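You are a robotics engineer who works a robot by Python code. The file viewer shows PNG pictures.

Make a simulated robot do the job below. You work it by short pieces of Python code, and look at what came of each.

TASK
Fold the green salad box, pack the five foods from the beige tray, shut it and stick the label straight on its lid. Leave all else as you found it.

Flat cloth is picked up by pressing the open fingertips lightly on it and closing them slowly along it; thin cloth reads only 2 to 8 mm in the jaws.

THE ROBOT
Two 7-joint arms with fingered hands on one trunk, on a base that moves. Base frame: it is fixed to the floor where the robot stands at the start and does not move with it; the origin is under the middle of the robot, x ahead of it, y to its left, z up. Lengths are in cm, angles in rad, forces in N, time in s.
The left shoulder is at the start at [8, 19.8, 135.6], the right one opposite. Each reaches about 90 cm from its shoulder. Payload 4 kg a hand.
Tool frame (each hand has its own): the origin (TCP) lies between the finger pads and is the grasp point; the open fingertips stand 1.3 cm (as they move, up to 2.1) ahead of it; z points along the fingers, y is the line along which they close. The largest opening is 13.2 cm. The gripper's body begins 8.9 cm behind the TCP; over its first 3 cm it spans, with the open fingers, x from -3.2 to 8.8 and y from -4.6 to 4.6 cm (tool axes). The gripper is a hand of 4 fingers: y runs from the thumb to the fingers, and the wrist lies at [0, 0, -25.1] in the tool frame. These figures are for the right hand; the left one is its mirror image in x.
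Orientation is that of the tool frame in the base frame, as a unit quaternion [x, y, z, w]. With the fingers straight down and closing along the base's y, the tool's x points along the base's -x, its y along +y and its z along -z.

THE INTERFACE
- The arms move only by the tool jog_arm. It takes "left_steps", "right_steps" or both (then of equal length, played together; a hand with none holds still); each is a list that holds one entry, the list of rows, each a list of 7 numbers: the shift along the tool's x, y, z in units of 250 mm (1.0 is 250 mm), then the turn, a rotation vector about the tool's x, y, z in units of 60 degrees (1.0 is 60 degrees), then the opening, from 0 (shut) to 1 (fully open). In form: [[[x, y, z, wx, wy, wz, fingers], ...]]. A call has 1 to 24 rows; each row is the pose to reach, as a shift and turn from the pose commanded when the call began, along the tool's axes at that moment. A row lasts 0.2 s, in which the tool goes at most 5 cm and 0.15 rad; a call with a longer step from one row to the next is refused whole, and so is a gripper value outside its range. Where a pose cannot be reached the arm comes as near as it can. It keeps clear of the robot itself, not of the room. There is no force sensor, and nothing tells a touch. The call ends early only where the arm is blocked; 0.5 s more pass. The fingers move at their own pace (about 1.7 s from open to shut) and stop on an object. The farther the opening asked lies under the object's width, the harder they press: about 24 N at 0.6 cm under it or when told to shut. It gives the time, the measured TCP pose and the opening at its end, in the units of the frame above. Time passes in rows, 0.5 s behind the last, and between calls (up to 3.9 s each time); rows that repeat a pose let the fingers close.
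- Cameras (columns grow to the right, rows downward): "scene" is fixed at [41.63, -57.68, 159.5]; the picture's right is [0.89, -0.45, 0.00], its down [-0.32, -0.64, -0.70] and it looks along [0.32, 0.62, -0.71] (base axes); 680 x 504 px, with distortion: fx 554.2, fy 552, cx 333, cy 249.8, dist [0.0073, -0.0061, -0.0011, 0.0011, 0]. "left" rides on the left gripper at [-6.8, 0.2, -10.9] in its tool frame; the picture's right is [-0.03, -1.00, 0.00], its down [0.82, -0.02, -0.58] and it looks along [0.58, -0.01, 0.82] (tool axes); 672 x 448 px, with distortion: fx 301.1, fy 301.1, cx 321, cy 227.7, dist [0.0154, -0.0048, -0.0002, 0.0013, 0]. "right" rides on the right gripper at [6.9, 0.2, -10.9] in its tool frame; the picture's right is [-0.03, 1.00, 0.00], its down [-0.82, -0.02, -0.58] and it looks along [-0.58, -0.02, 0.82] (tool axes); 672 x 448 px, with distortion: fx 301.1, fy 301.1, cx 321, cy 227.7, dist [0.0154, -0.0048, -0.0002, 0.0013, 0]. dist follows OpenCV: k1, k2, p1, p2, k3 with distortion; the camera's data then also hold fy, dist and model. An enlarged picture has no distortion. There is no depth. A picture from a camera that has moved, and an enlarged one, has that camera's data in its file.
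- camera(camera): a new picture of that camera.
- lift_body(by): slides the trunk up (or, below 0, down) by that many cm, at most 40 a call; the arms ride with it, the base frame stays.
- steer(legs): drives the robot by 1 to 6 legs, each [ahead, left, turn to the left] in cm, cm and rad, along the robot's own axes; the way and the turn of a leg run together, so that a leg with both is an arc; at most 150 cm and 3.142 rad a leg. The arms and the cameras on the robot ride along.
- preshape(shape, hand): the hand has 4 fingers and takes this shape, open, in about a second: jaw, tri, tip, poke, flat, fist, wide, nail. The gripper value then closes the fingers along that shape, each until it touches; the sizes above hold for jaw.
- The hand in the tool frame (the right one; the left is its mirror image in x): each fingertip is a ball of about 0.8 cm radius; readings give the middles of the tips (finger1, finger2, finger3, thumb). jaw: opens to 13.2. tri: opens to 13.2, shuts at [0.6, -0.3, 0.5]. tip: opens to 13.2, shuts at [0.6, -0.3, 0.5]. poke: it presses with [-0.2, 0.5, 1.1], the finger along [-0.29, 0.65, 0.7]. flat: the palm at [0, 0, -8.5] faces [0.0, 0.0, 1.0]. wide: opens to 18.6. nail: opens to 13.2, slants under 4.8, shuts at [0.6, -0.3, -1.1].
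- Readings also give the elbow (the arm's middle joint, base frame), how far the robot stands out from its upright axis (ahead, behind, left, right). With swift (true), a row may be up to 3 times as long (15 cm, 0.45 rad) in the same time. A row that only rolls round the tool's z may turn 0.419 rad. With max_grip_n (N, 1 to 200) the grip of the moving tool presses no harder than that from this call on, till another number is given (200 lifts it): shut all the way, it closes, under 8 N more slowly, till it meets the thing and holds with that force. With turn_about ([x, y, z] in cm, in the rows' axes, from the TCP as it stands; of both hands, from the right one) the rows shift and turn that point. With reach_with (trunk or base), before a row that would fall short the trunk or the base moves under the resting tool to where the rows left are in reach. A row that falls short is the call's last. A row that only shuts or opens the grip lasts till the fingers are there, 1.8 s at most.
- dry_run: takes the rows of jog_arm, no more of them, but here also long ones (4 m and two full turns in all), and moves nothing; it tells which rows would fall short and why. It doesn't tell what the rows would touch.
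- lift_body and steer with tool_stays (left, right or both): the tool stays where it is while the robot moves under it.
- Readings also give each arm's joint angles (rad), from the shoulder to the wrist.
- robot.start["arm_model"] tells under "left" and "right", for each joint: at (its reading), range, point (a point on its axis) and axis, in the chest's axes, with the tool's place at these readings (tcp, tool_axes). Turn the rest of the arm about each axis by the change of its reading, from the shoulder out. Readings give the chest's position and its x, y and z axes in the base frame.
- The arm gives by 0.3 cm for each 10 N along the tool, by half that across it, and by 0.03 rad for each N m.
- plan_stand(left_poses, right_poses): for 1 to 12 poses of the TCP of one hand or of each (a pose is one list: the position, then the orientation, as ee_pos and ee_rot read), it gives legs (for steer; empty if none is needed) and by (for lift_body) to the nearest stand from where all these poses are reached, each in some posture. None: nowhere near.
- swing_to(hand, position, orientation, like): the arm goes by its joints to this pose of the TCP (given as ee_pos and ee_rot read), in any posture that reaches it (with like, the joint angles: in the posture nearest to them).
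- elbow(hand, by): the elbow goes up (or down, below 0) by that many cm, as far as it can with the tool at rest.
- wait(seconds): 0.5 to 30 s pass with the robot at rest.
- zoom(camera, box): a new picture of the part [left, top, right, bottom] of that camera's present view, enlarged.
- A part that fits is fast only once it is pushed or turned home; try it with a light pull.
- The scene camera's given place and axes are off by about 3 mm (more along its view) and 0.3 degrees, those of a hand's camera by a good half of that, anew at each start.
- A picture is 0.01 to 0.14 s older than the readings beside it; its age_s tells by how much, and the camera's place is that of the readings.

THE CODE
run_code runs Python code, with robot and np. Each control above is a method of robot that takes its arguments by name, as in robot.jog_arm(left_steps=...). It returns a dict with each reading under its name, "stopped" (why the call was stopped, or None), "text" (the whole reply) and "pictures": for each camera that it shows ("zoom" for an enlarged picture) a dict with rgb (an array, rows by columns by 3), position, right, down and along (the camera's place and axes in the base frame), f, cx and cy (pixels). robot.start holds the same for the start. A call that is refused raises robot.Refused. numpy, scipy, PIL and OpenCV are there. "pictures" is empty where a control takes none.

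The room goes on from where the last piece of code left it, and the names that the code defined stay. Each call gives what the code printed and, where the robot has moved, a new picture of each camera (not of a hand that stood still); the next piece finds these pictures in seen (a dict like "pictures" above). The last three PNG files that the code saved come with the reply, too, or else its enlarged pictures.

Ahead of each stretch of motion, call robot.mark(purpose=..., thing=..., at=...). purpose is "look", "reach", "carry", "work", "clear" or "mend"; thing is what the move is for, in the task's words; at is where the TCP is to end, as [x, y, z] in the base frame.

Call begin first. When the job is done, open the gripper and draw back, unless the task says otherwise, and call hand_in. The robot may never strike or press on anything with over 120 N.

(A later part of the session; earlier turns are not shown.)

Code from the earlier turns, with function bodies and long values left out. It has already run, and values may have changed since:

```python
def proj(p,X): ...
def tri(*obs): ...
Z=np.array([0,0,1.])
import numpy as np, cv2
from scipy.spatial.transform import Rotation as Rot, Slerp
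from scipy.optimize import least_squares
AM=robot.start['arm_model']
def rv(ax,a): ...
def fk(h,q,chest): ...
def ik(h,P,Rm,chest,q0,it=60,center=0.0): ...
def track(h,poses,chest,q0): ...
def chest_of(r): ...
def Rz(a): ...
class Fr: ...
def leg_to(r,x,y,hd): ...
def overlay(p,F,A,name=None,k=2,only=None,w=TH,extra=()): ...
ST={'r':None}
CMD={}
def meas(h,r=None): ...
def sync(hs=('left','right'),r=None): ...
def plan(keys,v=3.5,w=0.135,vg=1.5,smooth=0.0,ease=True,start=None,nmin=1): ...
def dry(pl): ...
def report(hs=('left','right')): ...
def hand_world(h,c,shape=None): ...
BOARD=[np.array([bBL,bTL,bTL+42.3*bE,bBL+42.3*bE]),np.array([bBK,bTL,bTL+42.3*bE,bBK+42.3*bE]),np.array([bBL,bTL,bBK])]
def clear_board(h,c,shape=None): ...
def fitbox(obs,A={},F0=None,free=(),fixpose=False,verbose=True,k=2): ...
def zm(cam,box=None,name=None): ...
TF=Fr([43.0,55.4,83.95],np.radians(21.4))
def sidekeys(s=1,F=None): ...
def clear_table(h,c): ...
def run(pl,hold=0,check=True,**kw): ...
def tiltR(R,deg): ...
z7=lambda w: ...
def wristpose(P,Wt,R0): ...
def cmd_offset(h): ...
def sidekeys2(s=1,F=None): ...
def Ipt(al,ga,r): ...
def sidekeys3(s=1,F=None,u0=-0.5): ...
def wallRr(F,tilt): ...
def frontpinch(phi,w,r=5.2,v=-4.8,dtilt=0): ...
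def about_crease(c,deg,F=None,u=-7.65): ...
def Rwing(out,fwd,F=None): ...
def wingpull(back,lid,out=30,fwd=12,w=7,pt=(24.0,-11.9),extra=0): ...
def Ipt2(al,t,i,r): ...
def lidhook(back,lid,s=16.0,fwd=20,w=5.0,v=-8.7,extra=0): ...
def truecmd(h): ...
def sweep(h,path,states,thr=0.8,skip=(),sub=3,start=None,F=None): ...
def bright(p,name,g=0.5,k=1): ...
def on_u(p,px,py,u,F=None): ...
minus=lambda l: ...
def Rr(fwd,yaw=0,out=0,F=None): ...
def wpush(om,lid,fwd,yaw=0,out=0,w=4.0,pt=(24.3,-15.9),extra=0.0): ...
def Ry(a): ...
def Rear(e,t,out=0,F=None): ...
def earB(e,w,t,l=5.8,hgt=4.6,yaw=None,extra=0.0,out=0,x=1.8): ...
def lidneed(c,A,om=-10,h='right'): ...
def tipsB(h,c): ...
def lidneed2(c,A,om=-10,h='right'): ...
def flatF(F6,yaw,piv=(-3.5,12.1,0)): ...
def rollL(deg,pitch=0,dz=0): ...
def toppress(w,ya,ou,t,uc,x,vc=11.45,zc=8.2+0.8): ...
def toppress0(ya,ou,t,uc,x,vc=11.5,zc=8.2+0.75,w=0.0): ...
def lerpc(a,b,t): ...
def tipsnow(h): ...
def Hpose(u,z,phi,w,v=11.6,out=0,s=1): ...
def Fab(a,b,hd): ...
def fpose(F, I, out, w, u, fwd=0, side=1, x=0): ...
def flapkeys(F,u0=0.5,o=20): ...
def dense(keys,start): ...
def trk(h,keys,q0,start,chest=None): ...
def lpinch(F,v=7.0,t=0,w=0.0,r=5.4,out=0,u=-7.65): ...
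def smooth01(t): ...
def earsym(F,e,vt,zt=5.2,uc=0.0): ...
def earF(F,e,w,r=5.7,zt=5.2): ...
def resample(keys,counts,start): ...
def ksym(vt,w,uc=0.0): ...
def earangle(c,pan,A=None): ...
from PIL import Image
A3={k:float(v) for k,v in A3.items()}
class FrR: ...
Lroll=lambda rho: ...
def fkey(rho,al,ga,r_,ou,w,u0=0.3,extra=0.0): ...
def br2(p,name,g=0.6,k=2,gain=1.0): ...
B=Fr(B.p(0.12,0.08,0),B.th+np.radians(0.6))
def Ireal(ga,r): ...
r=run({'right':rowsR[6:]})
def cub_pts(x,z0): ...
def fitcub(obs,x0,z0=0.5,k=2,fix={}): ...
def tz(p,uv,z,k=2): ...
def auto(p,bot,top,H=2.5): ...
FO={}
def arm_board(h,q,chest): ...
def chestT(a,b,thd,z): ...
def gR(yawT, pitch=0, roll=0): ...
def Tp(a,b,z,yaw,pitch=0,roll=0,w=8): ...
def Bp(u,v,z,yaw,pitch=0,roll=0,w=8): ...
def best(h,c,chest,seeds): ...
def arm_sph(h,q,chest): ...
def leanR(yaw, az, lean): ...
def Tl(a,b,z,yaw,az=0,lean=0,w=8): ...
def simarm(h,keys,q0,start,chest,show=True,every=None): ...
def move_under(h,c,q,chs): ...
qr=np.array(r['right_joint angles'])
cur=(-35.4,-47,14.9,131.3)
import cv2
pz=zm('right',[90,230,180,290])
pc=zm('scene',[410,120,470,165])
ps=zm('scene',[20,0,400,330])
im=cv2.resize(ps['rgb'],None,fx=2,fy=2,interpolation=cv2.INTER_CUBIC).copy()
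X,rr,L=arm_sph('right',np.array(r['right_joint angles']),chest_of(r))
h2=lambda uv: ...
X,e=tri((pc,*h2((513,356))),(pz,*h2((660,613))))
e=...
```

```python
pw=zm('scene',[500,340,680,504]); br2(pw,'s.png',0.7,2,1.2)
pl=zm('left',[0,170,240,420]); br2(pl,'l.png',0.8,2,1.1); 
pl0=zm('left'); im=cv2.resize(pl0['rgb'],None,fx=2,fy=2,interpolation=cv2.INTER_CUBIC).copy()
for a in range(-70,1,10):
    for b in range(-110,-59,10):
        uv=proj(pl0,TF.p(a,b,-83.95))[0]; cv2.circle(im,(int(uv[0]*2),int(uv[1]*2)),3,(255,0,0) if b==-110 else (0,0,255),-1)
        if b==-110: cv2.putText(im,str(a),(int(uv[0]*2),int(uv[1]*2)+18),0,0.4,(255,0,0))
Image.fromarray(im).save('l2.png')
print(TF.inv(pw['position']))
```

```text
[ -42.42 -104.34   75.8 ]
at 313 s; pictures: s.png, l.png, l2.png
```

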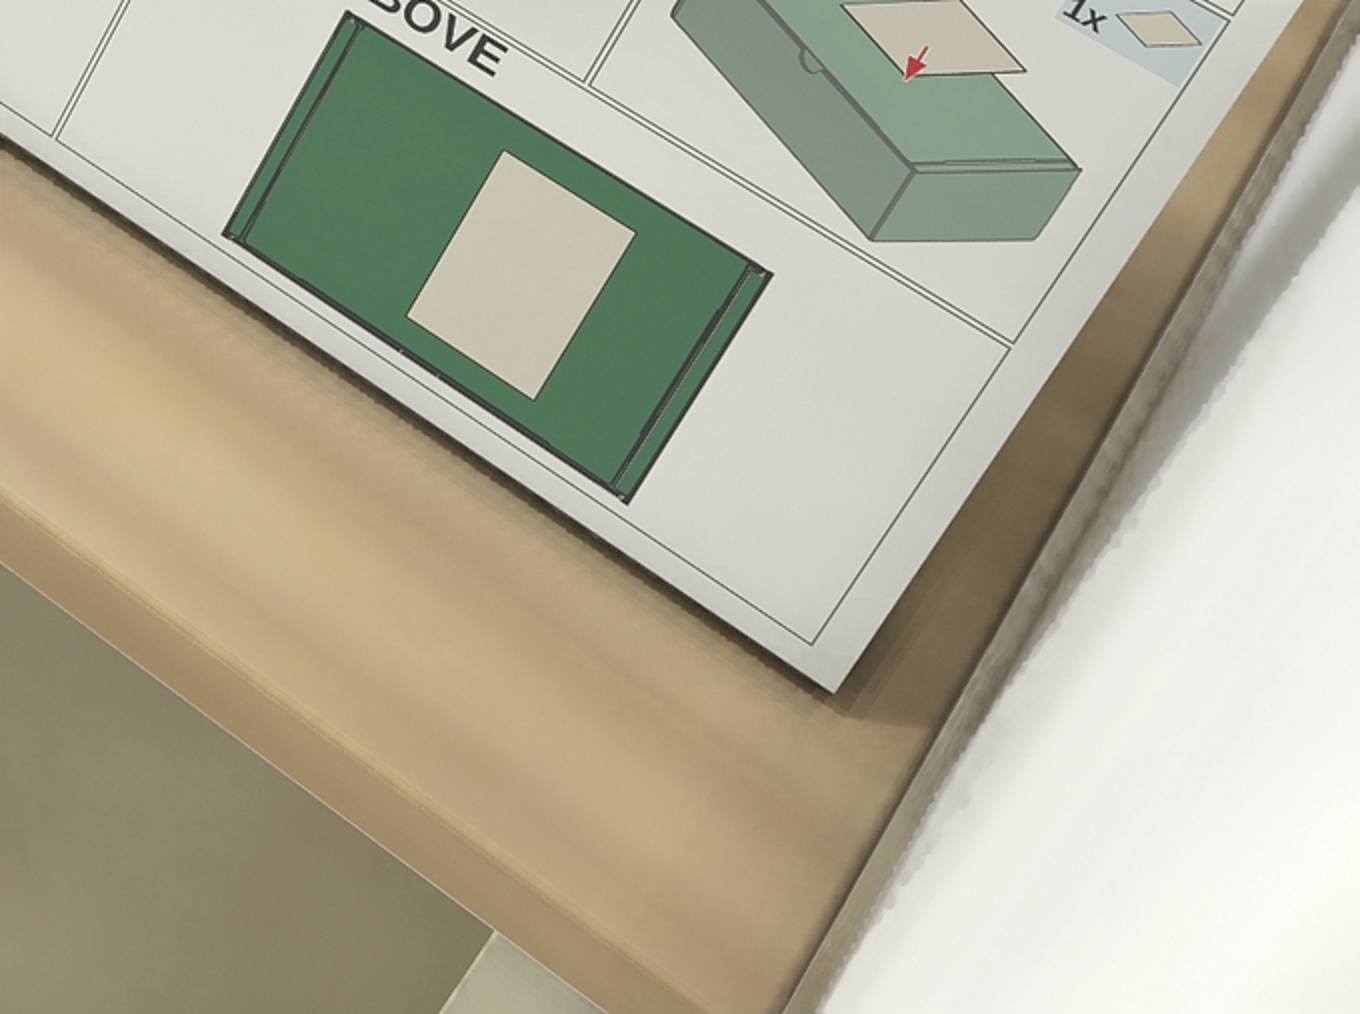

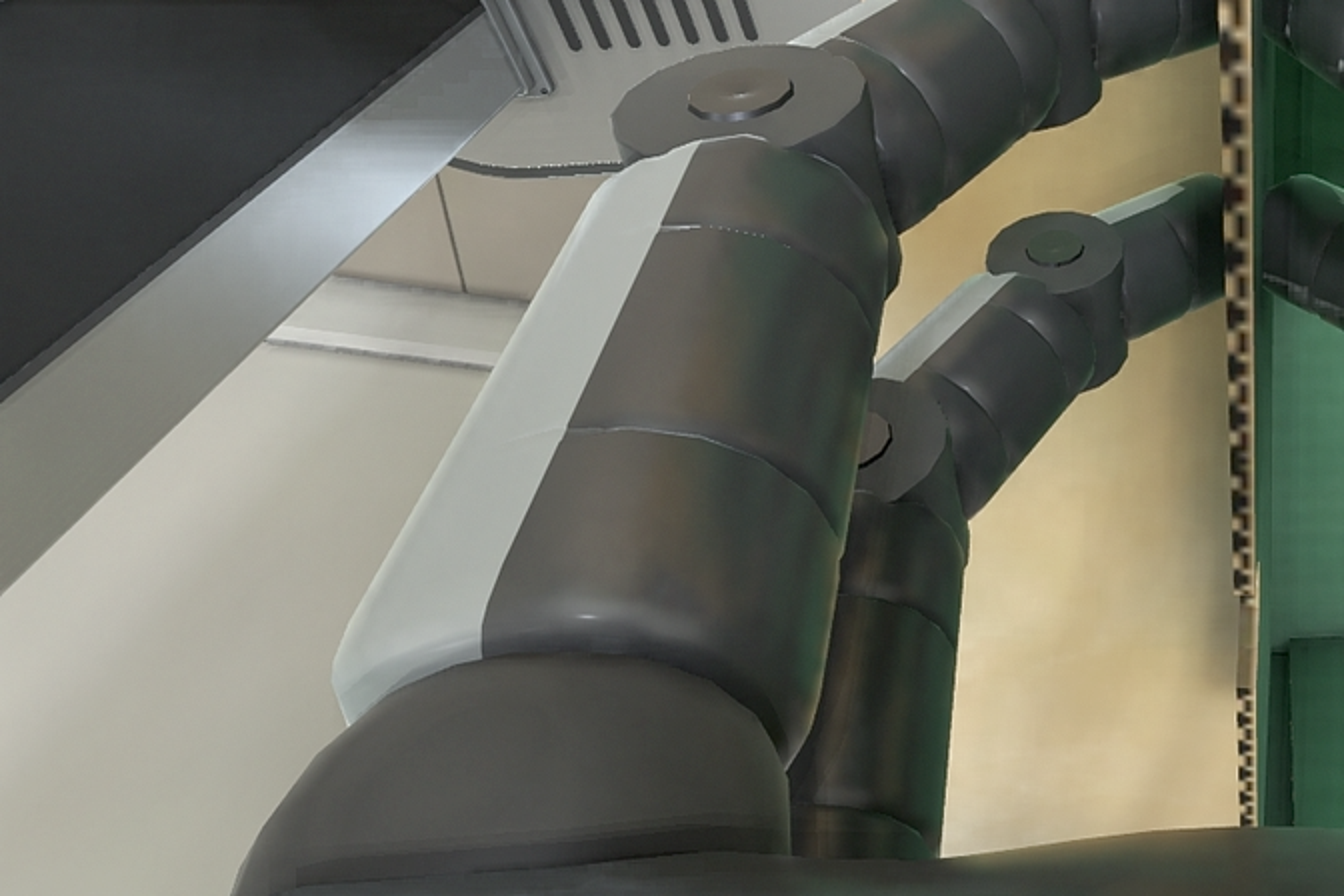

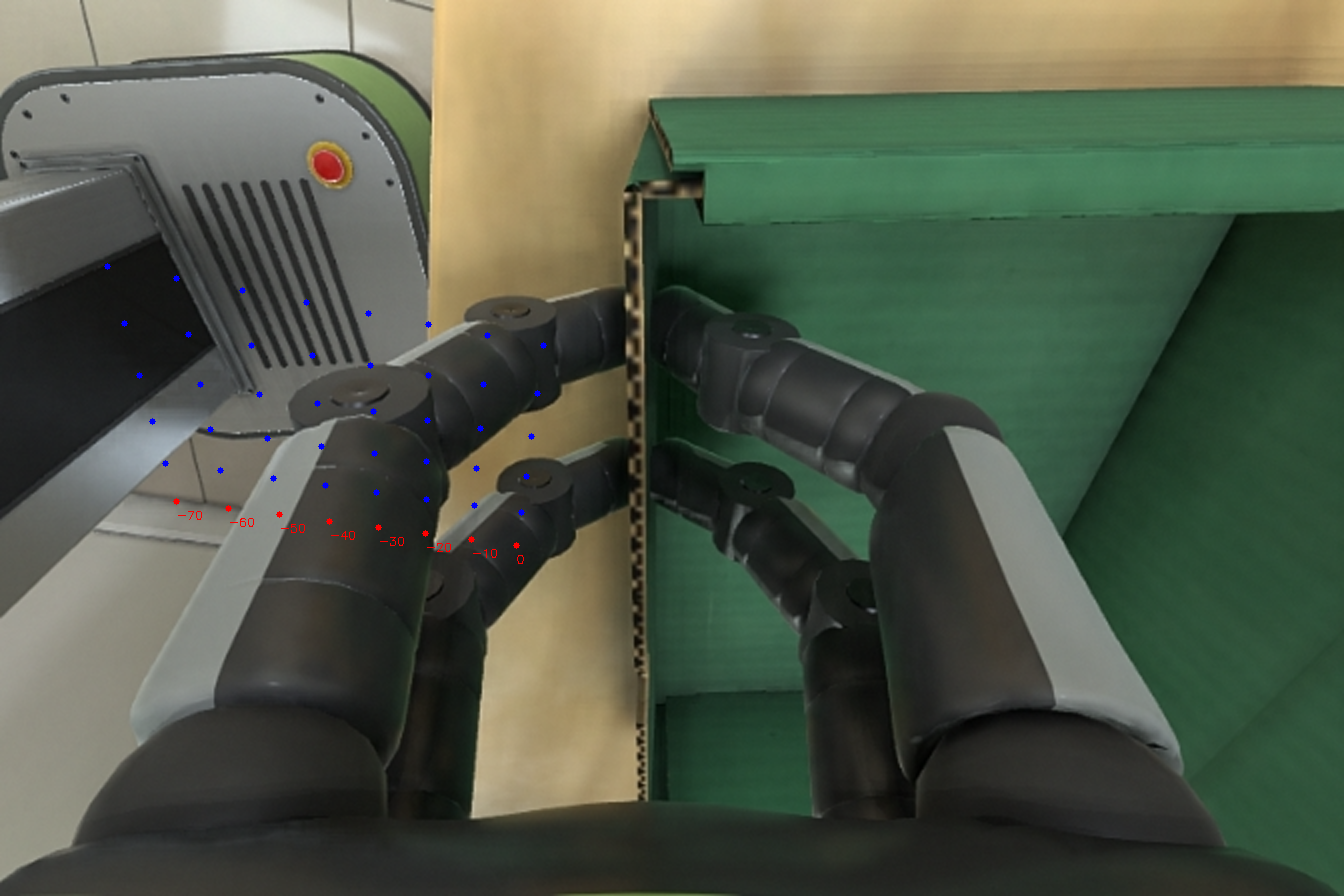

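```python
Hm=cv2.getPerspectiveTransform(np.float32([(347,11),(773,273),(628,504),(222,235)]),np.float32([(7.8,12.2),(7.8,-12.2),(-7.8,-12.2),(-7.8,12.2)]))
LABPIC=cv2.perspectiveTransform(np.float32([[(503,150),(636,232),(536,401),(406,317)]]),Hm)[0]; print('label on the sheet (u,v)',np.round(LABPIC,2),LABPIC.mean(0))
Lc=CMD['left']
k=(Lc[0]+np.array([0,0,0.3]),Lc[1],3.5)
robot.mark(purpose='clear',thing='front wall of the green salad box',at=[float(x) for x in k[0]+np.array([0,0,12])])
r=run({'left':[(Lc[0],Lc[1],2.0),k,k]})
r=robot.lift_body(by=12,tool_stays='right'); print(r['stopped']); sync(r=r); report()
print(r['trunk travel left (down, up)'])
```

```text
label on the sheet (u,v) [[ 5.68  1.82]
 [ 5.71 -5.76]
 [-5.71 -5.87]
 [-5.78  1.79]] [-0.03 -2.  ]
left box [-8.    6.78  5.54] meas-cmd [ 0.06 -0.08  0.04] rot [-0.17 -0.06  0.1 ] w 3.54 q [-0.06 -0.25  0.94  1.34  1.11 -2.65 -2.05]
right box [  1.83 -24.4   24.82] meas-cmd [ 0.21  0.05 -0.18] rot [ 0.15 -0.03  0.28] w 8.48 q [-0.49 -0.01  0.94  1.43  1.23  2.6   1.35]
t 314.7 chest [27.2, -1.11, 131.23] stopped None
None
left box [-8.1   6.84 17.45] meas-cmd [0. 0. 0.] rot [0. 0. 0.] w 3.59 q [-0.06 -0.31  1.08  1.25  1.08 -2.62 -2.08]
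right box [  1.84 -24.41  24.82] meas-cmd [0. 0. 0.] rot [0. 0. 0.] w 8.49 q [-0.49 -0.08  0.72  1.47  1.54  2.26  1.79]
t 317.5 chest [27.13, -1.01, 142.14] stopped None
[-84.0, 0.0]
at 317 s; pictures: scene, left
```

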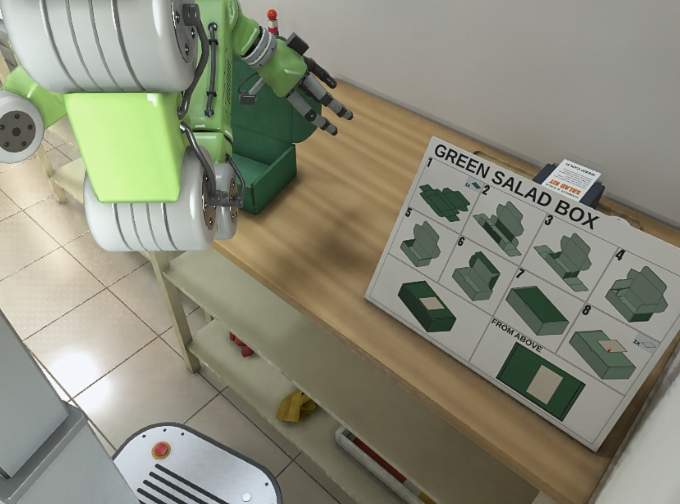

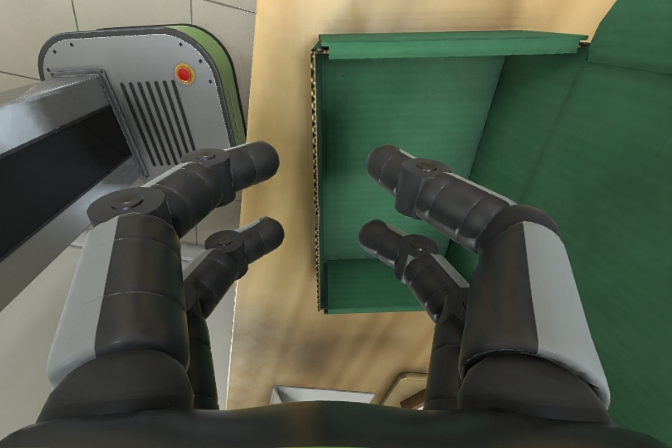

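```python
pl=zm('left'); overlay(pl,B,A3,'l.png')
psb=zm('scene',[210,60,350,230]); overlay(psb,B,A3,'s.png')
```

```text
at 317 s; pictures: l.png, s.png
```

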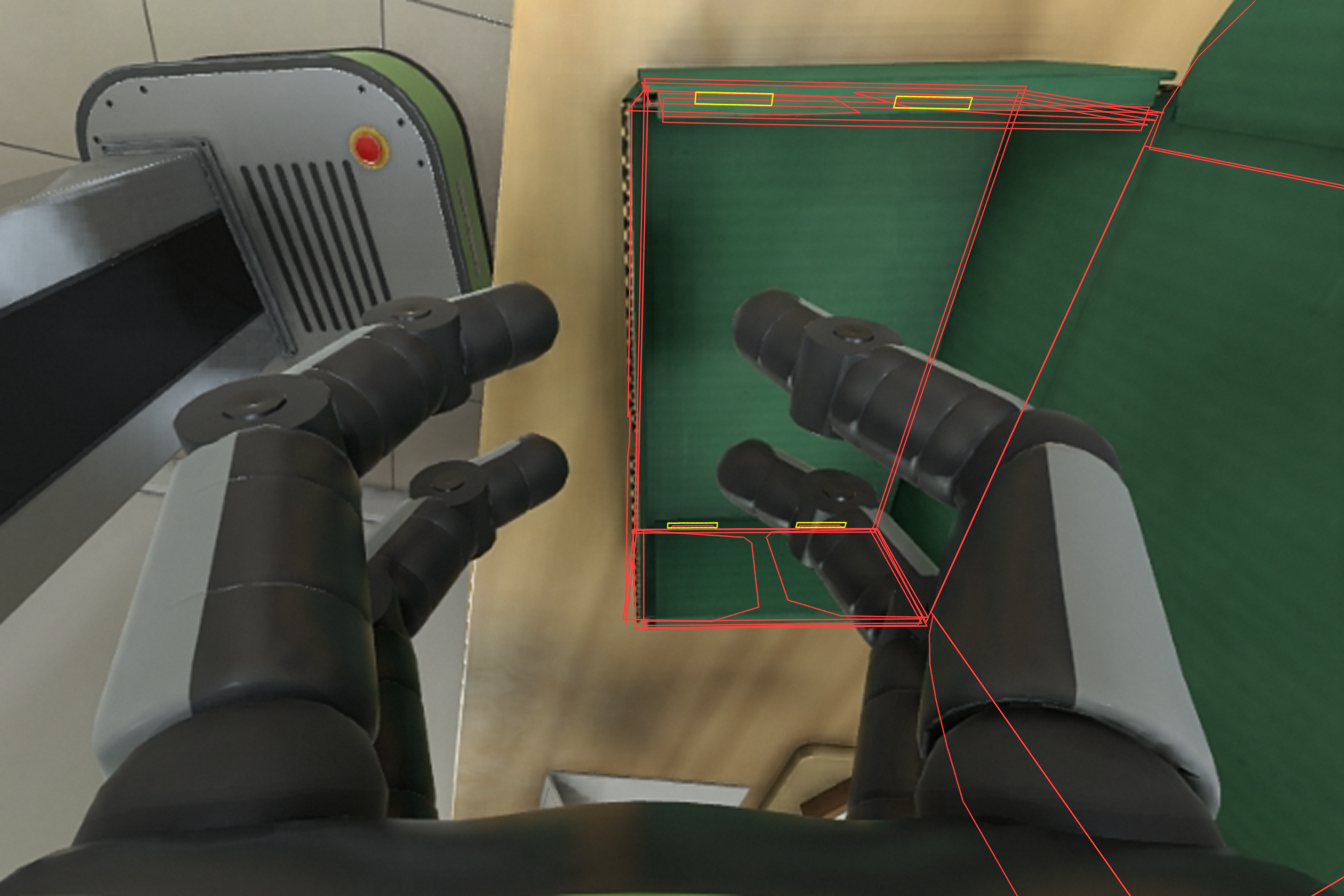

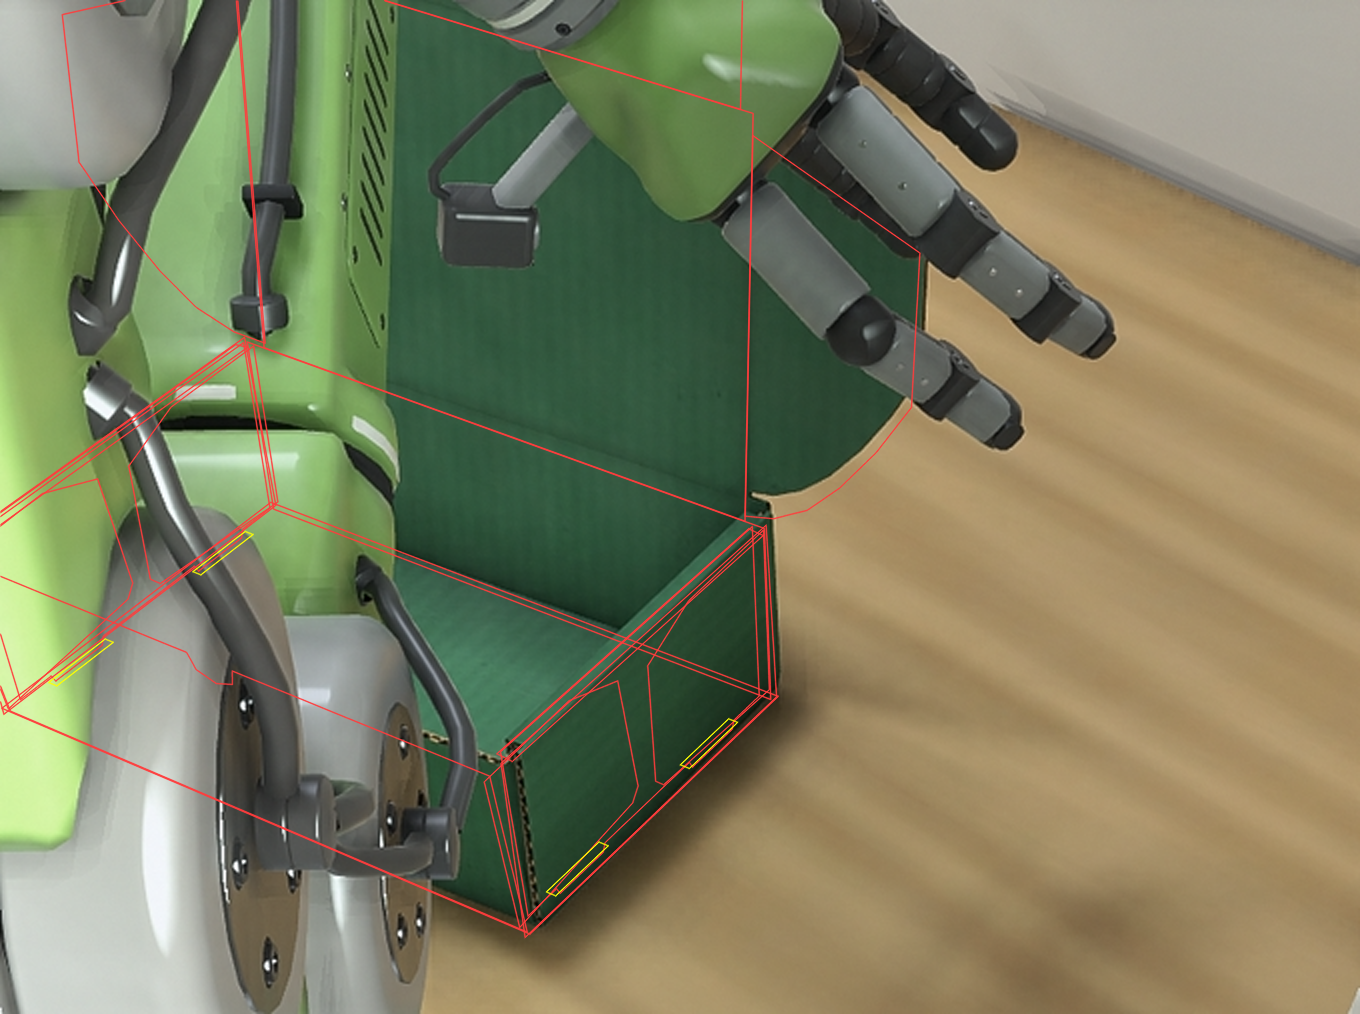

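```python
obs=[(pl,'sideL',(-7.75,12.07,0),(639,70)),(pl,'sideL',(7.75,19.7,0),(1175,72)),(pl,'front',(-15.1,11.83,0.12),(624,100)),(pl,'front',(-15.1,-11.83,0.12),(637,622)),
(psb,'sideR',(-7.75,-12.07,0),(538,925)),(psb,'sideR',(7.75,-12.07,0),(780,680)),(psb,'sideR',(-7.75,-19.7,0),(517,747)),(psb,'sideR',(7.75,-19.7,0),(771,514)),(psb,'front',(-15.1,-11.83,0.12),(503,762)),(psb,'lid',(15.3,-11,0.12),(752,495)),(pl,'lid',(15.3,11,0.12),(1176,122))]
F,AA=fitbox(obs,A3,Fr([B.o[0],B.o[1],84.3],B.th),free=('front','back'))
B=Fr([F.o[0],F.o[1],83.95],F.th); A3.update(front=float(AA['front']),back=float(AA['back'])); bT=np.degrees(B.th-TF.th); print(TF.inv(B.o),bT)
def stand(a,b,thd):
    P=TF.p(a,b,0); return leg_to(ST['r'],P[0],P[1],TF.th+np.radians(thd))
cur=(-35.4,-47,14.9,142.15); st_=(-34.5,-77,84,142.15)
lg=stand(*st_[:3]); print(lg)
qr=np.array(r['right_joint angles'])
chs=[]
for t in np.linspace(0,1,16)[1:]:
    x0,y0,h0=r['robot x, y, heading']; tt=lg[2]*t; M=np.array([[np.sin(tt),-(1-np.cos(tt))],[1-np.cos(tt),np.sin(tt)]])/lg[2]; d=Rz(h0)[:2,:2]@M@np.array(lg[:2])
    chs.append((np.array([x0+d[0],y0+d[1],142.15]),Rz(h0+tt)))
q=qr
for c_ in chs:
    q,e,er=ik('right',CMD['right'][0],CMD['right'][1],c_,q); X,rr,L=arm_sph('right',q,c_)
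    T=TF.inv(c_[0]); th=np.arctan2(c_[1][1,0],c_[1][0,0])-TF.th; ex=27.5*(abs(np.cos(th))+abs(np.sin(th)))
    print(np.round(T[:2],1),'sharp a %.1f b %.1f'%(T[0]+ex,T[1]-ex),np.round(q,2),round(e,2),arm_board('right',q,c_))
for ln in (4,6,7):
    keys=[Tl(36,-58,24,170,0,0,11),Tl(39,-72,19,178,0,ln,12),Tl(38.7,-84.9,10,179.7,0,ln,12),Tl(38.7,-84.9,2.05,179.7,0,ln,12)]
    simarm('right',keys,q,CMD['right'],chs[-1])
```

```text
pose [65.25 39.52 84.3 ] 34.00 deg in old frame [0.13 0.35 0.  ] {'front': np.float64(85.8), 'back': np.float64(85.3)} res [0.2  0.3  0.13 0.34 0.09 0.14 0.09 0.33 0.27 0.32 0.15]
[ 14.92 -22.9    0.  ] 12.60451048625269
[-23.683519885288614, -21.390452694642992, 1.2055770316020236]
[-36.4 -48.8] sharp a -1.3 b -83.9 [-0.43 -0.06  0.72  1.44  1.53  2.27  1.8 ] 0.0 (24.5, 'wr')
[-37.3 -50.7] sharp a -1.0 b -87.1 [-0.37 -0.06  0.72  1.43  1.51  2.29  1.8 ] 0.0 (24.5, 'wr')
[-38.1 -52.7] sharp a -0.8 b -90.0 [-0.3  -0.05  0.72  1.42  1.5   2.3   1.81] 0.0 (24.5, 'wr')
[-38.7 -54.7] sharp a -0.6 b -92.8 [-0.24 -0.04  0.72  1.41  1.48  2.32  1.81] 0.0 (24.5, 'wr')
[-39.2 -56.8] sharp a -0.6 b -95.4 [-0.18 -0.04  0.73  1.4   1.46  2.34  1.81] 0.0 (24.5, 'wr')
[-39.5 -58.9] sharp a -0.6 b -97.8 [-0.12 -0.04  0.73  1.39  1.44  2.35  1.81] 0.0 (24.5, 'wr')
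[-39.6 -61.1] sharp a -0.7 b -99.9 [-0.06 -0.04  0.74  1.38  1.43  2.37  1.81] 0.0 (24.5, 'wr')
[-39.5 -63.2] sharp a -0.9 b -101.8 [ 0.   -0.04  0.75  1.38  1.41  2.4   1.81] 0.0 (24.5, 'wr')
[-39.3 -65.3] sharp a -1.2 b -103.4 [ 0.06 -0.05  0.75  1.37  1.38  2.42  1.81] 0.0 (24.5, 'wr')
[-38.9 -67.4] sharp a -1.5 b -104.8 [ 0.13 -0.06  0.76  1.37  1.36  2.44  1.81] 0.0 (24.5, 'wr')
[-38.3 -69.4] sharp a -1.9 b -105.9 [ 0.19 -0.07  0.77  1.37  1.34  2.46  1.8 ] 0.0 (24.5, 'wr')
[-37.6 -71.4] sharp a -2.4 b -106.6 [ 0.25 -0.08  0.79  1.37  1.32  2.49  1.8 ] 0.0 (24.5, 'wr')
[-36.7 -73.4] sharp a -3.0 b -107.1 [ 0.31 -0.09  0.8   1.37  1.29  2.51  1.79] 0.0 (24.1, 'elb')
[-35.7 -75.2] sharp a -3.6 b -107.3 [ 0.37 -0.11  0.81  1.37  1.27  2.54  1.78] 0.0 (23.8, 'elb')
[-34.5 -77. ] sharp a -4.3 b -107.2 [ 0.43 -0.13  0.83  1.37  1.24  2.56  1.77] 0.0 (23.4, 'elb')
   [ 36. -58.  24.] D 52.5 [1.21 0.31 0.94 0.72 2.07 2.61 0.94] err 0.00 0.000 arm-board min (10.9, 'elb') end 10.9 hand (7.3, 'mid-')
   [ 39. -72.  19.] D 56.5 [1.48 0.44 0.81 0.55 2.25 2.37 0.71] err 0.00 0.000 arm-board min (8.3, 'elb') end 8.3 hand (7.7, 'cam')
   [ 38.7 -84.9  10. ] D 60.7 [1.71 0.59 0.45 0.53 2.46 2.   0.67] err 0.00 0.000 arm-board min (4.1, 'elb') end 4.1 hand (5.5, 'cam')
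   [ 38.7 -84.9   2. ] D 64.1 [1.71 0.85 0.02 0.42 2.64 1.62 0.85] err 0.00 0.000 arm-board min (1.1, 'fore') end 1.1 hand (3.7, 'cam')
   [ 36. -58.  24.] D 52.5 [1.21 0.31 0.94 0.72 2.07 2.61 0.94] err 0.00 0.000 arm-board min (10.9, 'elb') end 10.9 hand (7.3, 'mid-')
   [ 39. -72.  19.] D 57.4 [1.48 0.49 0.78 0.5  2.24 2.38 0.7 ] err 0.00 0.000 arm-board min (8.6, 'elb') end 8.6 hand (7.9, 'cam')
   [ 38.7 -84.9  10. ] D 61.5 [1.71 0.65 0.39 0.49 2.45 2.01 0.67] err 0.00 0.000 arm-board min (4.3, 'elb') end 4.3 hand (6.0, 'cam')
   [ 38.7 -84.9   2. ] D 64.9 [ 1.71  1.07 -0.21  0.33  2.67  1.53  0.9 ] err 0.09 0.005 arm-board min (3.0, 'fore') end 3.0 hand (4.1, 'cam')
   [ 36. -58.  24.] D 52.5 [1.21 0.31 0.94 0.72 2.07 2.61 0.94] err 0.00 0.000 arm-board min (10.9, 'elb') end 10.9 hand (7.3, 'mid-')
   [ 39. -72.  19.] D 57.8 [1.48 0.51 0.76 0.48 2.24 2.39 0.69] err 0.00 0.000 arm-board min (8.8, 'elb') end 8.8 hand (8.1, 'cam')
   [ 38.7 -84.9  10. ] D 61.9 [1.71 0.69 0.36 0.48 2.44 2.01 0.67] err 0.00 0.000 arm-board min (4.5, 'elb') end 4.5 hand (6.2, 'cam')
   [ 38.7 -84.9   2. ] D 65.3 [ 1.71  1.17 -0.27  0.22  2.69  1.46  0.93] err 0.55 0.010 arm-board min (3.5, 'elb') end 4.4 hand (4.3, 'cam')
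at 317 s; pictures: none, as the robot has not moved
```

```python
l1=stand(-35,-75.5,79)
P1=TF.p(-35,-75.5,0); P2=TF.p(-30.6,-77,0)
l2=leg_to({'robot x, y, heading':[P1[0],P1[1],TF.th+np.radians(79)]},P2[0],P2[1],TF.th+np.radians(83)); print(l1,l2)
robot.mark(purpose='reach',thing='foods on the beige tray',at=[float(x) for x in CMD['right'][0]])
r=robot.steer(legs=[l1,l2],tool_stays='right'); print(r['stopped']); sync(r=r); report()
def standnow():
    x,y,hd=ST['r']['robot x, y, heading']; c_=chest_of(ST['r']); print('stand',np.round(TF.inv([x,y,0])[:2],2),round(np.degrees(hd-TF.th),1),'chest z',c_[0][2],'R shoulder',np.round(TF.inv(c_[0]+c_[1]@np.array([7.84,-19.85,0])),1),'L shoulder',np.round(TF.inv(c_[0]+c_[1]@np.array([7.84,19.85,0])),1))
standnow(); print(r['text'][:300]); print(TF.inv(meas('right')[0]),TF.inv(meas('left')[0]))
```

```text
[-21.73630450262789, -20.745993017715634, 1.1183105690023067] [-0.7933819735465377, -4.581410724507553, 0.06981317007977328]
None
left box [-57.04   7.46  17.36] meas-cmd [0. 0. 0.] rot [0. 0. 0.] w 3.59 q [-0.06 -0.32  1.09  1.24  1.08 -2.62 -2.08]
right box [  0.74 -24.7   24.74] meas-cmd [0. 0. 0.] rot [0. 0. 0.] w 8.49 q [ 0.33 -0.21  0.89  1.4   1.09  2.72  1.7 ]
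t 328.3 chest [42.27, -27.32, 142.21] stopped None
stand [-31.11 -77.03] 83.1 chest z 142.21 R shoulder [-10.2 -71.4  58.3] L shoulder [-49.6 -66.6  58.2]
clock: 328.3
left_ee_pos: [13.79, 13.81, 101.31]
left_ee_rot: [0.996, 0.087, 0.001, -0.017]
left_gripper_width: 3.59
left_shape: jaw
left_fingertips: [[-1.76, 2.69, 0.48], [1.69, 2.58, 0.54], [1.84, -2.57, 0.46], [-1.83, -2.5, 0.55]]
left_joint angles: [-0.063, -0.316, 1.087, 1.244, 1.082, -2.618, -
[ 21.04 -46.85  24.74] [-42.37 -28.06  17.36]
at 328 s; pictures: scene, left
```

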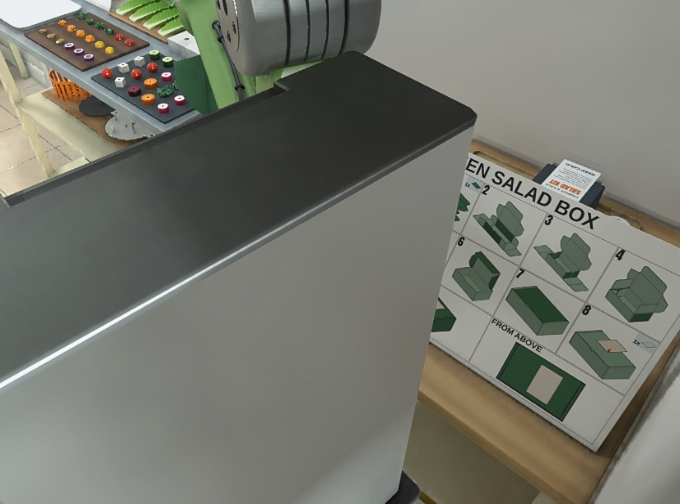

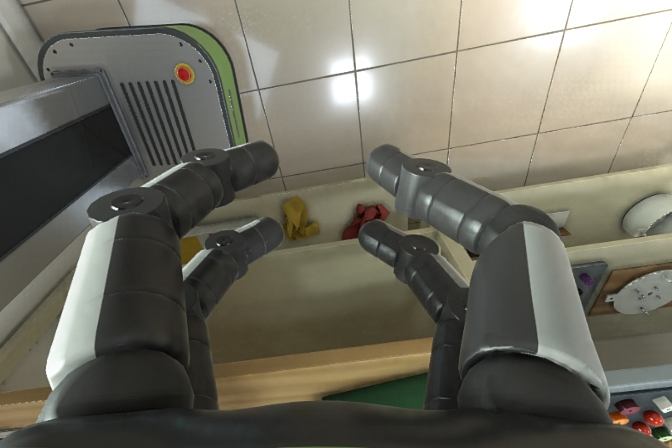

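```python
BOARD[0]=TF.p(np.array([[7.7,-66.9,0],[22.7,-66.9,26.7],[22.7,-109.2,26.7],[7.7,-109.2,0]]))
BOARD[1]=TF.p(np.array([[26.8,-66.9,0],[23.1,-66.9,26.5],[23.1,-109.2,26.5],[26.8,-109.2,0]]))
BOARD[2]=TF.p(np.array([[7.7,-66.9,0],[22.9,-66.9,26.6],[26.8,-66.9,0]]))
Z0=0.5
CUB={n:(Fr(TF.p(x[0],x[1],Z0),TF.th+x[2]),x[3],x[4],x[5]) for n,x in FO.items()}
CUB['rimF']=(Fr(TF.p(28.7,-76.5,0),TF.th),1.2,38,1.7); CUB['rimR']=(Fr(TF.p(43,-95.3,0),TF.th),30,1.2,1.7); CUB['rimL']=(Fr(TF.p(43,-58.5,0),TF.th),30,1.2,1.7); CUB['rimB']=(Fr(TF.p(57.4,-76.5,0),TF.th),1.2,38,1.7)
CUB['wall']=(Fr(TF.p(67.5,-55,0),TF.th),10,200,100)
def cub_d(X,cu):
    Fq,L,W,H=cu; T=Fq.inv(X)-np.array([0,0,H/2]); d=np.abs(T)-np.array([L,W,H])/2
    return np.linalg.norm(np.maximum(d,0),axis=1)+np.minimum(d.max(1),0)
def clear_cub(h,c,thr=1.0,skip=(),shape=None):
    X,rr,L=hand_world(h,c,shape); o={}
    for n,cu in CUB.items():
        if n in skip: continue
        d=cub_d(X,cu)-rr; i=d.argmin()
        if d[i]<thr: o[n]=(round(float(d[i]),2),L[i])
    return o
chn=chest_of(r); qr=np.array(r['right_joint angles'])
for ln in (11,12,13):
    keys=[Tl(33,-57,22,168,180,10,11),Tl(38.3,-72,17,178,0,ln-4,12),Tl(38.7,-84.9,9.5,179.7,0,ln,12),Tl(38.7,-84.9,2.2,179.7,0,ln,11.8)]
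    simarm('right',keys,qr,CMD['right'],chn); print([clear_cub('right',k,2) for k in keys])
keys=[Tl(33,-57,22,168,180,10,11),Tl(38.3,-72,17,178,0,8,12),Tl(38.7,-84.9,9.5,179.7,0,12,12),Tl(38.7,-84.9,2.2,179.7,0,12,11.8)]
pl_=plan({'right':keys},v=3.5,smooth=1.0); print(len(pl_['right']) if isinstance(pl_,dict) else type(pl_)); print(dry(pl_))
```

```text
[ 33. -57.  22.] D 43.0 [ 1.09 -0.09  0.97  1.25  2.03  2.58  1.06] err 0.00 0.000 arm-board min (9.2, 'elb') end 9.2 hand (6.0, 'prox-')
   [ 38.3 -72.   17. ] D 54.1 [1.46 0.25 0.91 0.64 2.17 2.48 0.62] err 0.00 0.000 arm-board min (5.5, 'elb') end 5.5 hand (4.5, 'cam')
   [ 38.7 -84.9   9.5] D 60.4 [1.7  0.54 0.51 0.49 2.35 2.15 0.58] err 0.00 0.000 arm-board min (2.9, 'elb') end 2.9 hand (7.5, 'cam')
   [ 38.7 -84.9   2.2] D 63.7 [1.69 0.76 0.11 0.44 2.53 1.81 0.77] err 0.00 0.000 arm-board min (0.4, 'elb') end 0.4 hand (6.7, 'cam')
[{}, {}, {}, {'tomatoes': (0.38, 'tip+'), 'kale': (0.28, 'dist+'), 'disp': (1.38, 'prox+')}]
   [ 33. -57.  22.] D 43.0 [ 1.09 -0.09  0.97  1.25  2.03  2.58  1.06] err 0.00 0.000 arm-board min (9.2, 'elb') end 9.2 hand (6.0, 'prox-')
   [ 38.3 -72.   17. ] D 54.5 [1.46 0.27 0.9  0.61 2.17 2.49 0.62] err 0.00 0.000 arm-board min (5.6, 'elb') end 5.7 hand (4.6, 'cam')
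   [ 38.7 -84.9   9.5] D 60.8 [1.69 0.57 0.48 0.47 2.35 2.15 0.58] err 0.00 0.000 arm-board min (3.2, 'elb') end 3.2 hand (7.8, 'cam')
   [ 38.7 -84.9   2.2] D 64.1 [1.69 0.83 0.04 0.41 2.53 1.8  0.78] err 0.00 0.000 arm-board min (1.0, 'elb') end 1.0 hand (6.9, 'cam')
[{}, {}, {}, {'tomatoes': (0.38, 'tip+'), 'kale': (0.28, 'dist+'), 'disp': (1.27, 'prox+')}]
   [ 33. -57.  22.] D 43.0 [ 1.09 -0.09  0.97  1.25  2.03  2.58  1.06] err 0.00 0.000 arm-board min (9.2, 'elb') end 9.2 hand (6.0, 'prox-')
   [ 38.3 -72.   17. ] D 55.0 [1.46 0.3  0.9  0.58 2.16 2.5  0.61] err 0.00 0.000 arm-board min (5.7, 'elb') end 5.9 hand (4.7, 'cam')
   [ 38.7 -84.9   9.5] D 61.2 [1.69 0.61 0.45 0.45 2.34 2.15 0.58] err 0.00 0.000 arm-board min (3.5, 'elb') end 3.5 hand (8.0, 'cam')
   [ 38.7 -84.9   2.2] D 64.5 [ 1.69  0.92 -0.06  0.37  2.55  1.76  0.8 ] err 0.00 0.000 arm-board min (2.0, 'elb') end 2.0 hand (7.2, 'cam')
[{}, {}, {}, {'tomatoes': (0.38, 'tip+'), 'kale': (0.28, 'dist+'), 'disp': (1.17, 'prox+')}]
18
every row is in reach
right fingertips at the last pose, as now bent (base frame): [[106.5, -5.4, 86.1], [109.7, -4.1, 85.4], [113.5, -13.8, 85.3], [110.2, -15.2, 86.1]]
at 328 s; pictures: scene
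```

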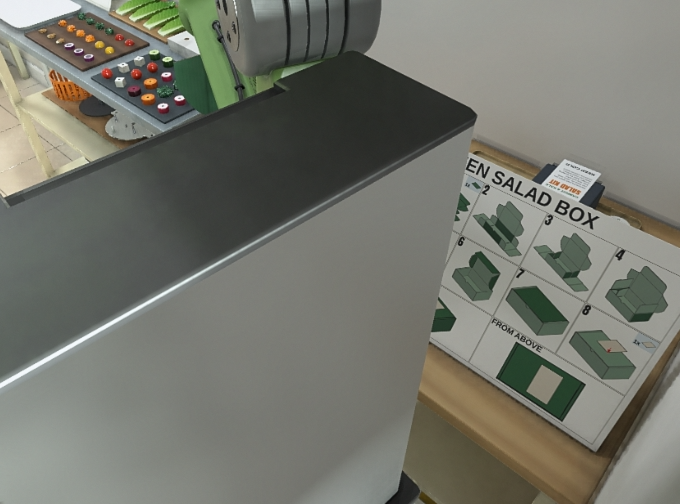

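```python
robot.mark(purpose='reach',thing='baby kale',at=[float(x) for x in TF.p(38.7,-84.9,2.2)])
r=robot.elbow(hand='right',by=10); print(r['stopped'],r['text'][:200]); sync(r=r); report(); standnow()
chn=chest_of(r); qr=np.array(r['right_joint angles'])
for ln in (6,9,12):
    keys=[Tl(33,-57,22,168,180,10,11),Tl(38.3,-72,17,178,0,ln-4,12),Tl(38.7,-84.9,9.5,179.7,0,ln,12),Tl(38.7,-84.9,2.2,179.7,0,ln,11.8)]
    simarm('right',keys,qr,CMD['right'],chn)
```

```text
None clock: 329.5
left_ee_pos: [13.94, 13.76, 101.28]
left_ee_rot: [0.996, 0.088, -0.001, -0.018]
left_gripper_width: 3.59
left_shape: jaw
left_fingertips: [[-1.76, 2.69, 0.48], [1.69, 2.58, 0.54], [1.84, 
left box [-56.94   7.34  17.33] meas-cmd [0. 0. 0.] rot [0. 0. 0.] w 3.59 q [-0.06 -0.32  1.09  1.25  1.08 -2.62 -2.08]
right box [  0.85 -24.87  24.78] meas-cmd [0. 0. 0.] rot [0. 0. 0.] w 8.49 q [ 0.33 -0.21  0.89  1.4   1.09  2.72  1.7 ]
t 329.5 chest [42.36, -27.22, 142.29] stopped None
stand [-31.11 -77.03] 83.1 chest z 142.29 R shoulder [-10.1 -71.3  58.3] L shoulder [-49.5 -66.5  58.3]
   [ 33. -57.  22.] D 42.9 [ 1.09 -0.1   0.97  1.26  2.03  2.58  1.06] err 0.00 0.000 arm-board min (9.2, 'elb') end 9.2 hand (6.0, 'prox-')
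   [ 38.3 -72.   17. ] D 51.9 [1.46 0.15 0.92 0.79 2.21 2.43 0.66] err 0.00 0.000 arm-board min (4.9, 'elb') end 4.9 hand (4.0, 'cam')
   [ 38.7 -84.9   9.5] D 58.3 [1.71 0.4  0.6  0.62 2.38 2.13 0.58] err 0.00 0.000 arm-board min (1.8, 'elb') end 1.8 hand (6.5, 'cam')
   [ 38.7 -84.9   2.2] D 61.6 [1.71 0.54 0.31 0.57 2.54 1.83 0.74] err 0.00 0.000 arm-board min (-1.3, 'elb') end -1.3 hand (5.7, 'cam')
   [ 33. -57.  22.] D 42.9 [ 1.09 -0.1   0.97  1.26  2.03  2.58  1.06] err 0.00 0.000 arm-board min (9.2, 'elb') end 9.2 hand (6.0, 'prox-')
   [ 38.3 -72.   17. ] D 53.1 [1.46 0.21 0.92 0.7  2.18 2.46 0.64] err 0.00 0.000 arm-board min (5.2, 'elb') end 5.2 hand (4.3, 'cam')
   [ 38.7 -84.9   9.5] D 59.5 [1.7  0.48 0.56 0.54 2.36 2.14 0.58] err 0.00 0.000 arm-board min (2.4, 'elb') end 2.4 hand (7.1, 'cam')
   [ 38.7 -84.9   2.2] D 62.8 [1.7  0.65 0.21 0.5  2.53 1.83 0.75] err 0.00 0.000 arm-board min (-0.6, 'elb') end -0.6 hand (6.3, 'cam')
   [ 33. -57.  22.] D 42.9 [ 1.09 -0.1   0.97  1.26  2.03  2.58  1.06] err 0.00 0.000 arm-board min (9.2, 'elb') end 9.2 hand (6.0, 'prox-')
   [ 38.3 -72.   17. ] D 54.4 [1.46 0.27 0.91 0.61 2.16 2.49 0.62] err 0.00 0.000 arm-board min (5.6, 'elb') end 5.7 hand (4.6, 'cam')
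   [ 38.7 -84.9   9.5] D 60.7 [1.69 0.57 0.49 0.47 2.34 2.15 0.58] err 0.00 0.000 arm-board min (3.1, 'elb') end 3.1 hand (7.8, 'cam')
   [ 38.7 -84.9   2.2] D 64.0 [1.69 0.82 0.05 0.42 2.53 1.8  0.78] err 0.00 0.000 arm-board min (1.0, 'elb') end 1.0 hand (6.9, 'cam')
at 330 s; pictures: scene
```

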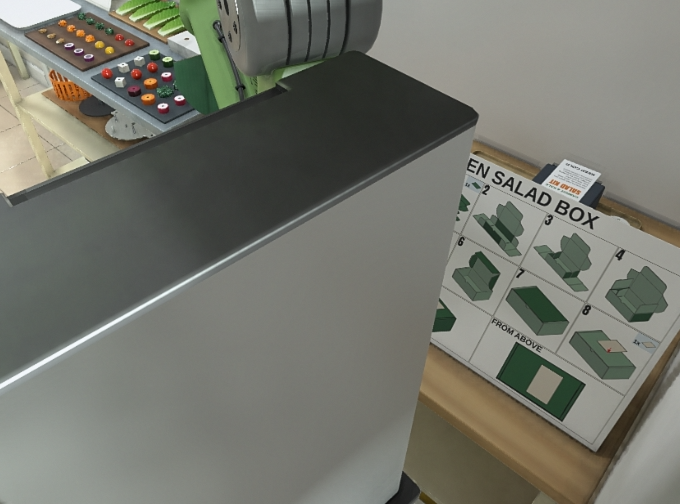

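```python
print(r['text'][700:])
```

```text
approached as far as the arm can: row 1
trunk travel left (down, up): [-83.1, 0.9]
robot x, y, heading: [42.14, -27.67, 1.823]
stands out: [53.7, 27.5, 27.5, 53.3]
chest position: [42.36, -27.22, 142.29]
chest axes: [[-0.249, 0.9685, -0.0018], [-0.9685, -0.249, 0.0004], [0.0, 0.0018, 1.0]]
at 330 s; pictures: none, as the robot has not moved
```

```python
print(r['text'][:720])
def ik_fix(h,c,chest,q0,j,val):
    rng=np.array(AM[h]['range']) if isinstance(AM,dict) and h in AM else None
    idx=[i for i in range(7) if i!=j]
    def res(x):
        q=np.insert(x,j,val); P,R,_,_=fk(h,q,chest); return np.r_[P-c[0],20*Rot.from_matrix(R@c[1].T).as_rotvec()]
    s=least_squares(res,np.array(q0)[idx]); return np.insert(s.x,j,val),np.linalg.norm(s.fun)
q=qr
for j3 in (0.5,0.7,0.89,1.1,1.3,1.5,1.65):
    q,e=ik_fix('right',CMD['right'],chn,q,2,j3); pts=fk('right',q,chn)[2]; print(np.round(q,2),round(e,2),np.round(pts[2:5,2],1), np.round(chn[1].T@(pts[2]-chn[0]),1))
for ln in (6,9,12):
    c=Tl(38.7,-84.9,2.2,179.7,0,ln,11.8); 
    for j4 in (0.45,0.3,0.15,0.05):
        q,e=ik_fix('right',c,chn,[1.7,0.6,0.5,0.3,2.5,1.8,0.75],3,j4); print(ln,np.round(q,2),round(e,2),arm_board('right',q,chn))
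```

```text
clock: 329.5
left_ee_pos: [13.94, 13.76, 101.28]
left_ee_rot: [0.996, 0.088, -0.001, -0.018]
left_gripper_width: 3.59
left_shape: jaw
left_fingertips: [[-1.76, 2.69, 0.48], [1.69, 2.58, 0.54], [1.84, -2.57, 0.46], [-1.83, -2.5, 0.55]]
left_joint angles: [-0.063, -0.316, 1.087, 1.246, 1.082, -2.618, -2.075]
left_elbow: [19.27, -15.73, 116.5]
right_ee_pos: [79.86, 19.38, 108.73]
right_ee_rot: [0.105, 0.917, -0.042, 0.382]
right_gripper_width: 8.49
right_shape: jaw
right_fingertips: [[1.77, 5.17, 0.45], [-1.79, 5.22, 0.54], [-1.83, -5.25, 0.59], [1.73, -5.24, 0.47]]
right_joint angles: [0.332, -0.211, 0.89, 1.398, 1.089, 2.716, 1.698]
right_elbow: [60.38, -5.12, 115.08]
right hand out of reach, approached as far a
[ 0.33 -0.01  0.5   1.68  0.86  2.92  1.43] 0.0 [125.5 112.3 114.8] [  7.7 -19.8 -16.8]
[ 0.33 -0.12  0.7   1.54  0.99  2.81  1.58] 0.0 [125.6 113.5 115.6] [  6.  -19.2 -16.7]
[ 0.33 -0.22  0.89  1.4   1.1   2.71  1.71] 0.0 [125.9 115.  116.5] [  4.4 -18.7 -16.4]
[ 0.33 -0.33  1.1   1.23  1.21  2.6   1.86] 0.0 [126.4 116.9 117.7] [  2.8 -18.1 -15.9]
[ 0.33 -0.42  1.3   1.06  1.31  2.49  2.  ] 0.0 [127.  119.  119.1] [  1.3 -17.6 -15.3]
[ 0.33 -0.51  1.5   0.86  1.41  2.39  2.14] 0.0 [127.6 121.4 120.7] [  0.1 -17.2 -14.7]
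[ 0.33 -0.56  1.65  0.7   1.48  2.31  2.25] 0.0 [128.1 123.4 122. ] [ -0.6 -17.  -14.2]
6 [1.71 0.52 0.41 0.45 2.56 1.79 0.77] 0.0 (-0.6, 'elb')
6 [1.71 0.51 0.52 0.3  2.59 1.72 0.8 ] 0.0 (0.4, 'elb')
6 [1.71 0.53 0.59 0.15 2.62 1.64 0.83] 0.0 (1.5, 'elb')
6 [1.71 0.55 0.63 0.05 2.65 1.58 0.86] 0.0 (2.3, 'elb')
9 [1.7  0.65 0.25 0.45 2.53 1.81 0.76] 0.0 (-0.3, 'elb')
9 [1.7  0.64 0.36 0.3  2.57 1.74 0.8 ] 0.0 (0.8, 'elb')
9 [1.7  0.66 0.43 0.15 2.6  1.66 0.83] 0.0 (2.0, 'elb')
9 [1.7  0.69 0.46 0.05 2.62 1.61 0.86] 0.0 (2.9, 'elb')
12 [1.69 0.83 0.02 0.45 2.52 1.81 0.77] 0.0 (0.8, 'elb')
12 [1.69 0.81 0.14 0.3  2.55 1.75 0.8 ] 0.0 (1.8, 'elb')
12 [1.69 0.85 0.19 0.15 2.59 1.66 0.84] 0.0 (3.2, 'elb')
12 [1.69 0.91 0.17 0.05 2.62 1.59 0.88] 0.0 (4.3, 'elb')
at 330 s; pictures: none, as the robot has not moved
```

```python
keys=[Tl(33,-57,22.5,168,180,10,11),Tl(38.3,-72,18,178,0,8,12),Tl(38.7,-84.9,11.5,179.7,0,12,12)]
pl_=plan({'right':keys},v=3.5,smooth=1.0)
q=qr; mn=[]
for c in pl_['right']:
    q,e,er=ik('right',c[0],c[1],chn,q); mn.append((arm_board('right',q,chn)[0],clear_board('right',c)[0]))
print(mn)
robot.mark(purpose='reach',thing='baby kale',at=[float(x) for x in TF.p(38.7,-84.9,2.2)])
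r=run(pl_); standnow()
def armnow(h='right'):
    q=np.array(ST['r'][h+'_joint angles']); c_=chest_of(ST['r']); P,R,pts,_=fk(h,q,c_); print('arm-board',arm_board(h,q,c_),'fk-meas',np.round(P-meas(h)[0],2),'elbow',np.round(TF.inv(ST['r'][h+'_elbow']),1),np.round(TF.inv(pts[3]),1),'D %.1f'%np.linalg.norm(pts[5]-pts[1]))
armnow()
pT2=zm('right'); Image.fromarray(pT2['rgb']).resize((1344,896),Image.BICUBIC).save('r.png')
```

```text
[(20.3, 12.8), (18.9, 10.8), (16.7, 9.0), (14.2, 7.7), (12.0, 6.2), (9.5, 5.5), (7.8, 6.0), (6.6, 5.6), (5.8, 5.1), (5.3, 6.2), (5.1, 7.3), (4.6, 7.8), (4.0, 8.0), (3.5, 8.1), (3.2, 8.2), (3.1, 8.2)]
left box [-56.8    7.29  17.47] meas-cmd [ 0.15 -0.05  0.14] rot [-0.1   0.06  0.  ] w 3.59 q [-0.06 -0.29  1.04  1.27  1.09 -2.62 -2.07]
right box [  9.62 -65.72  11.47] meas-cmd [-0.06 -0.03 -0.03] rot [ 0.14 -0.15 -0.03] w 11.88 q [1.69 0.56 0.42 0.64 2.25 2.31 0.48]
t 333.7 chest [42.53, -27.41, 142.59] stopped None
stand [-31.11 -77.03] 83.1 chest z 142.59 R shoulder [-10.  -71.6  58.6] L shoulder [-49.4 -66.7  58.7]
arm-board (3.2, 'elb') fk-meas [0.05 0.04 0.03] elbow [ 13.8 -77.5  38.3] [ 14.1 -77.6  38.1] D 59.9
at 334 s; pictures: scene, right, r.png
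```

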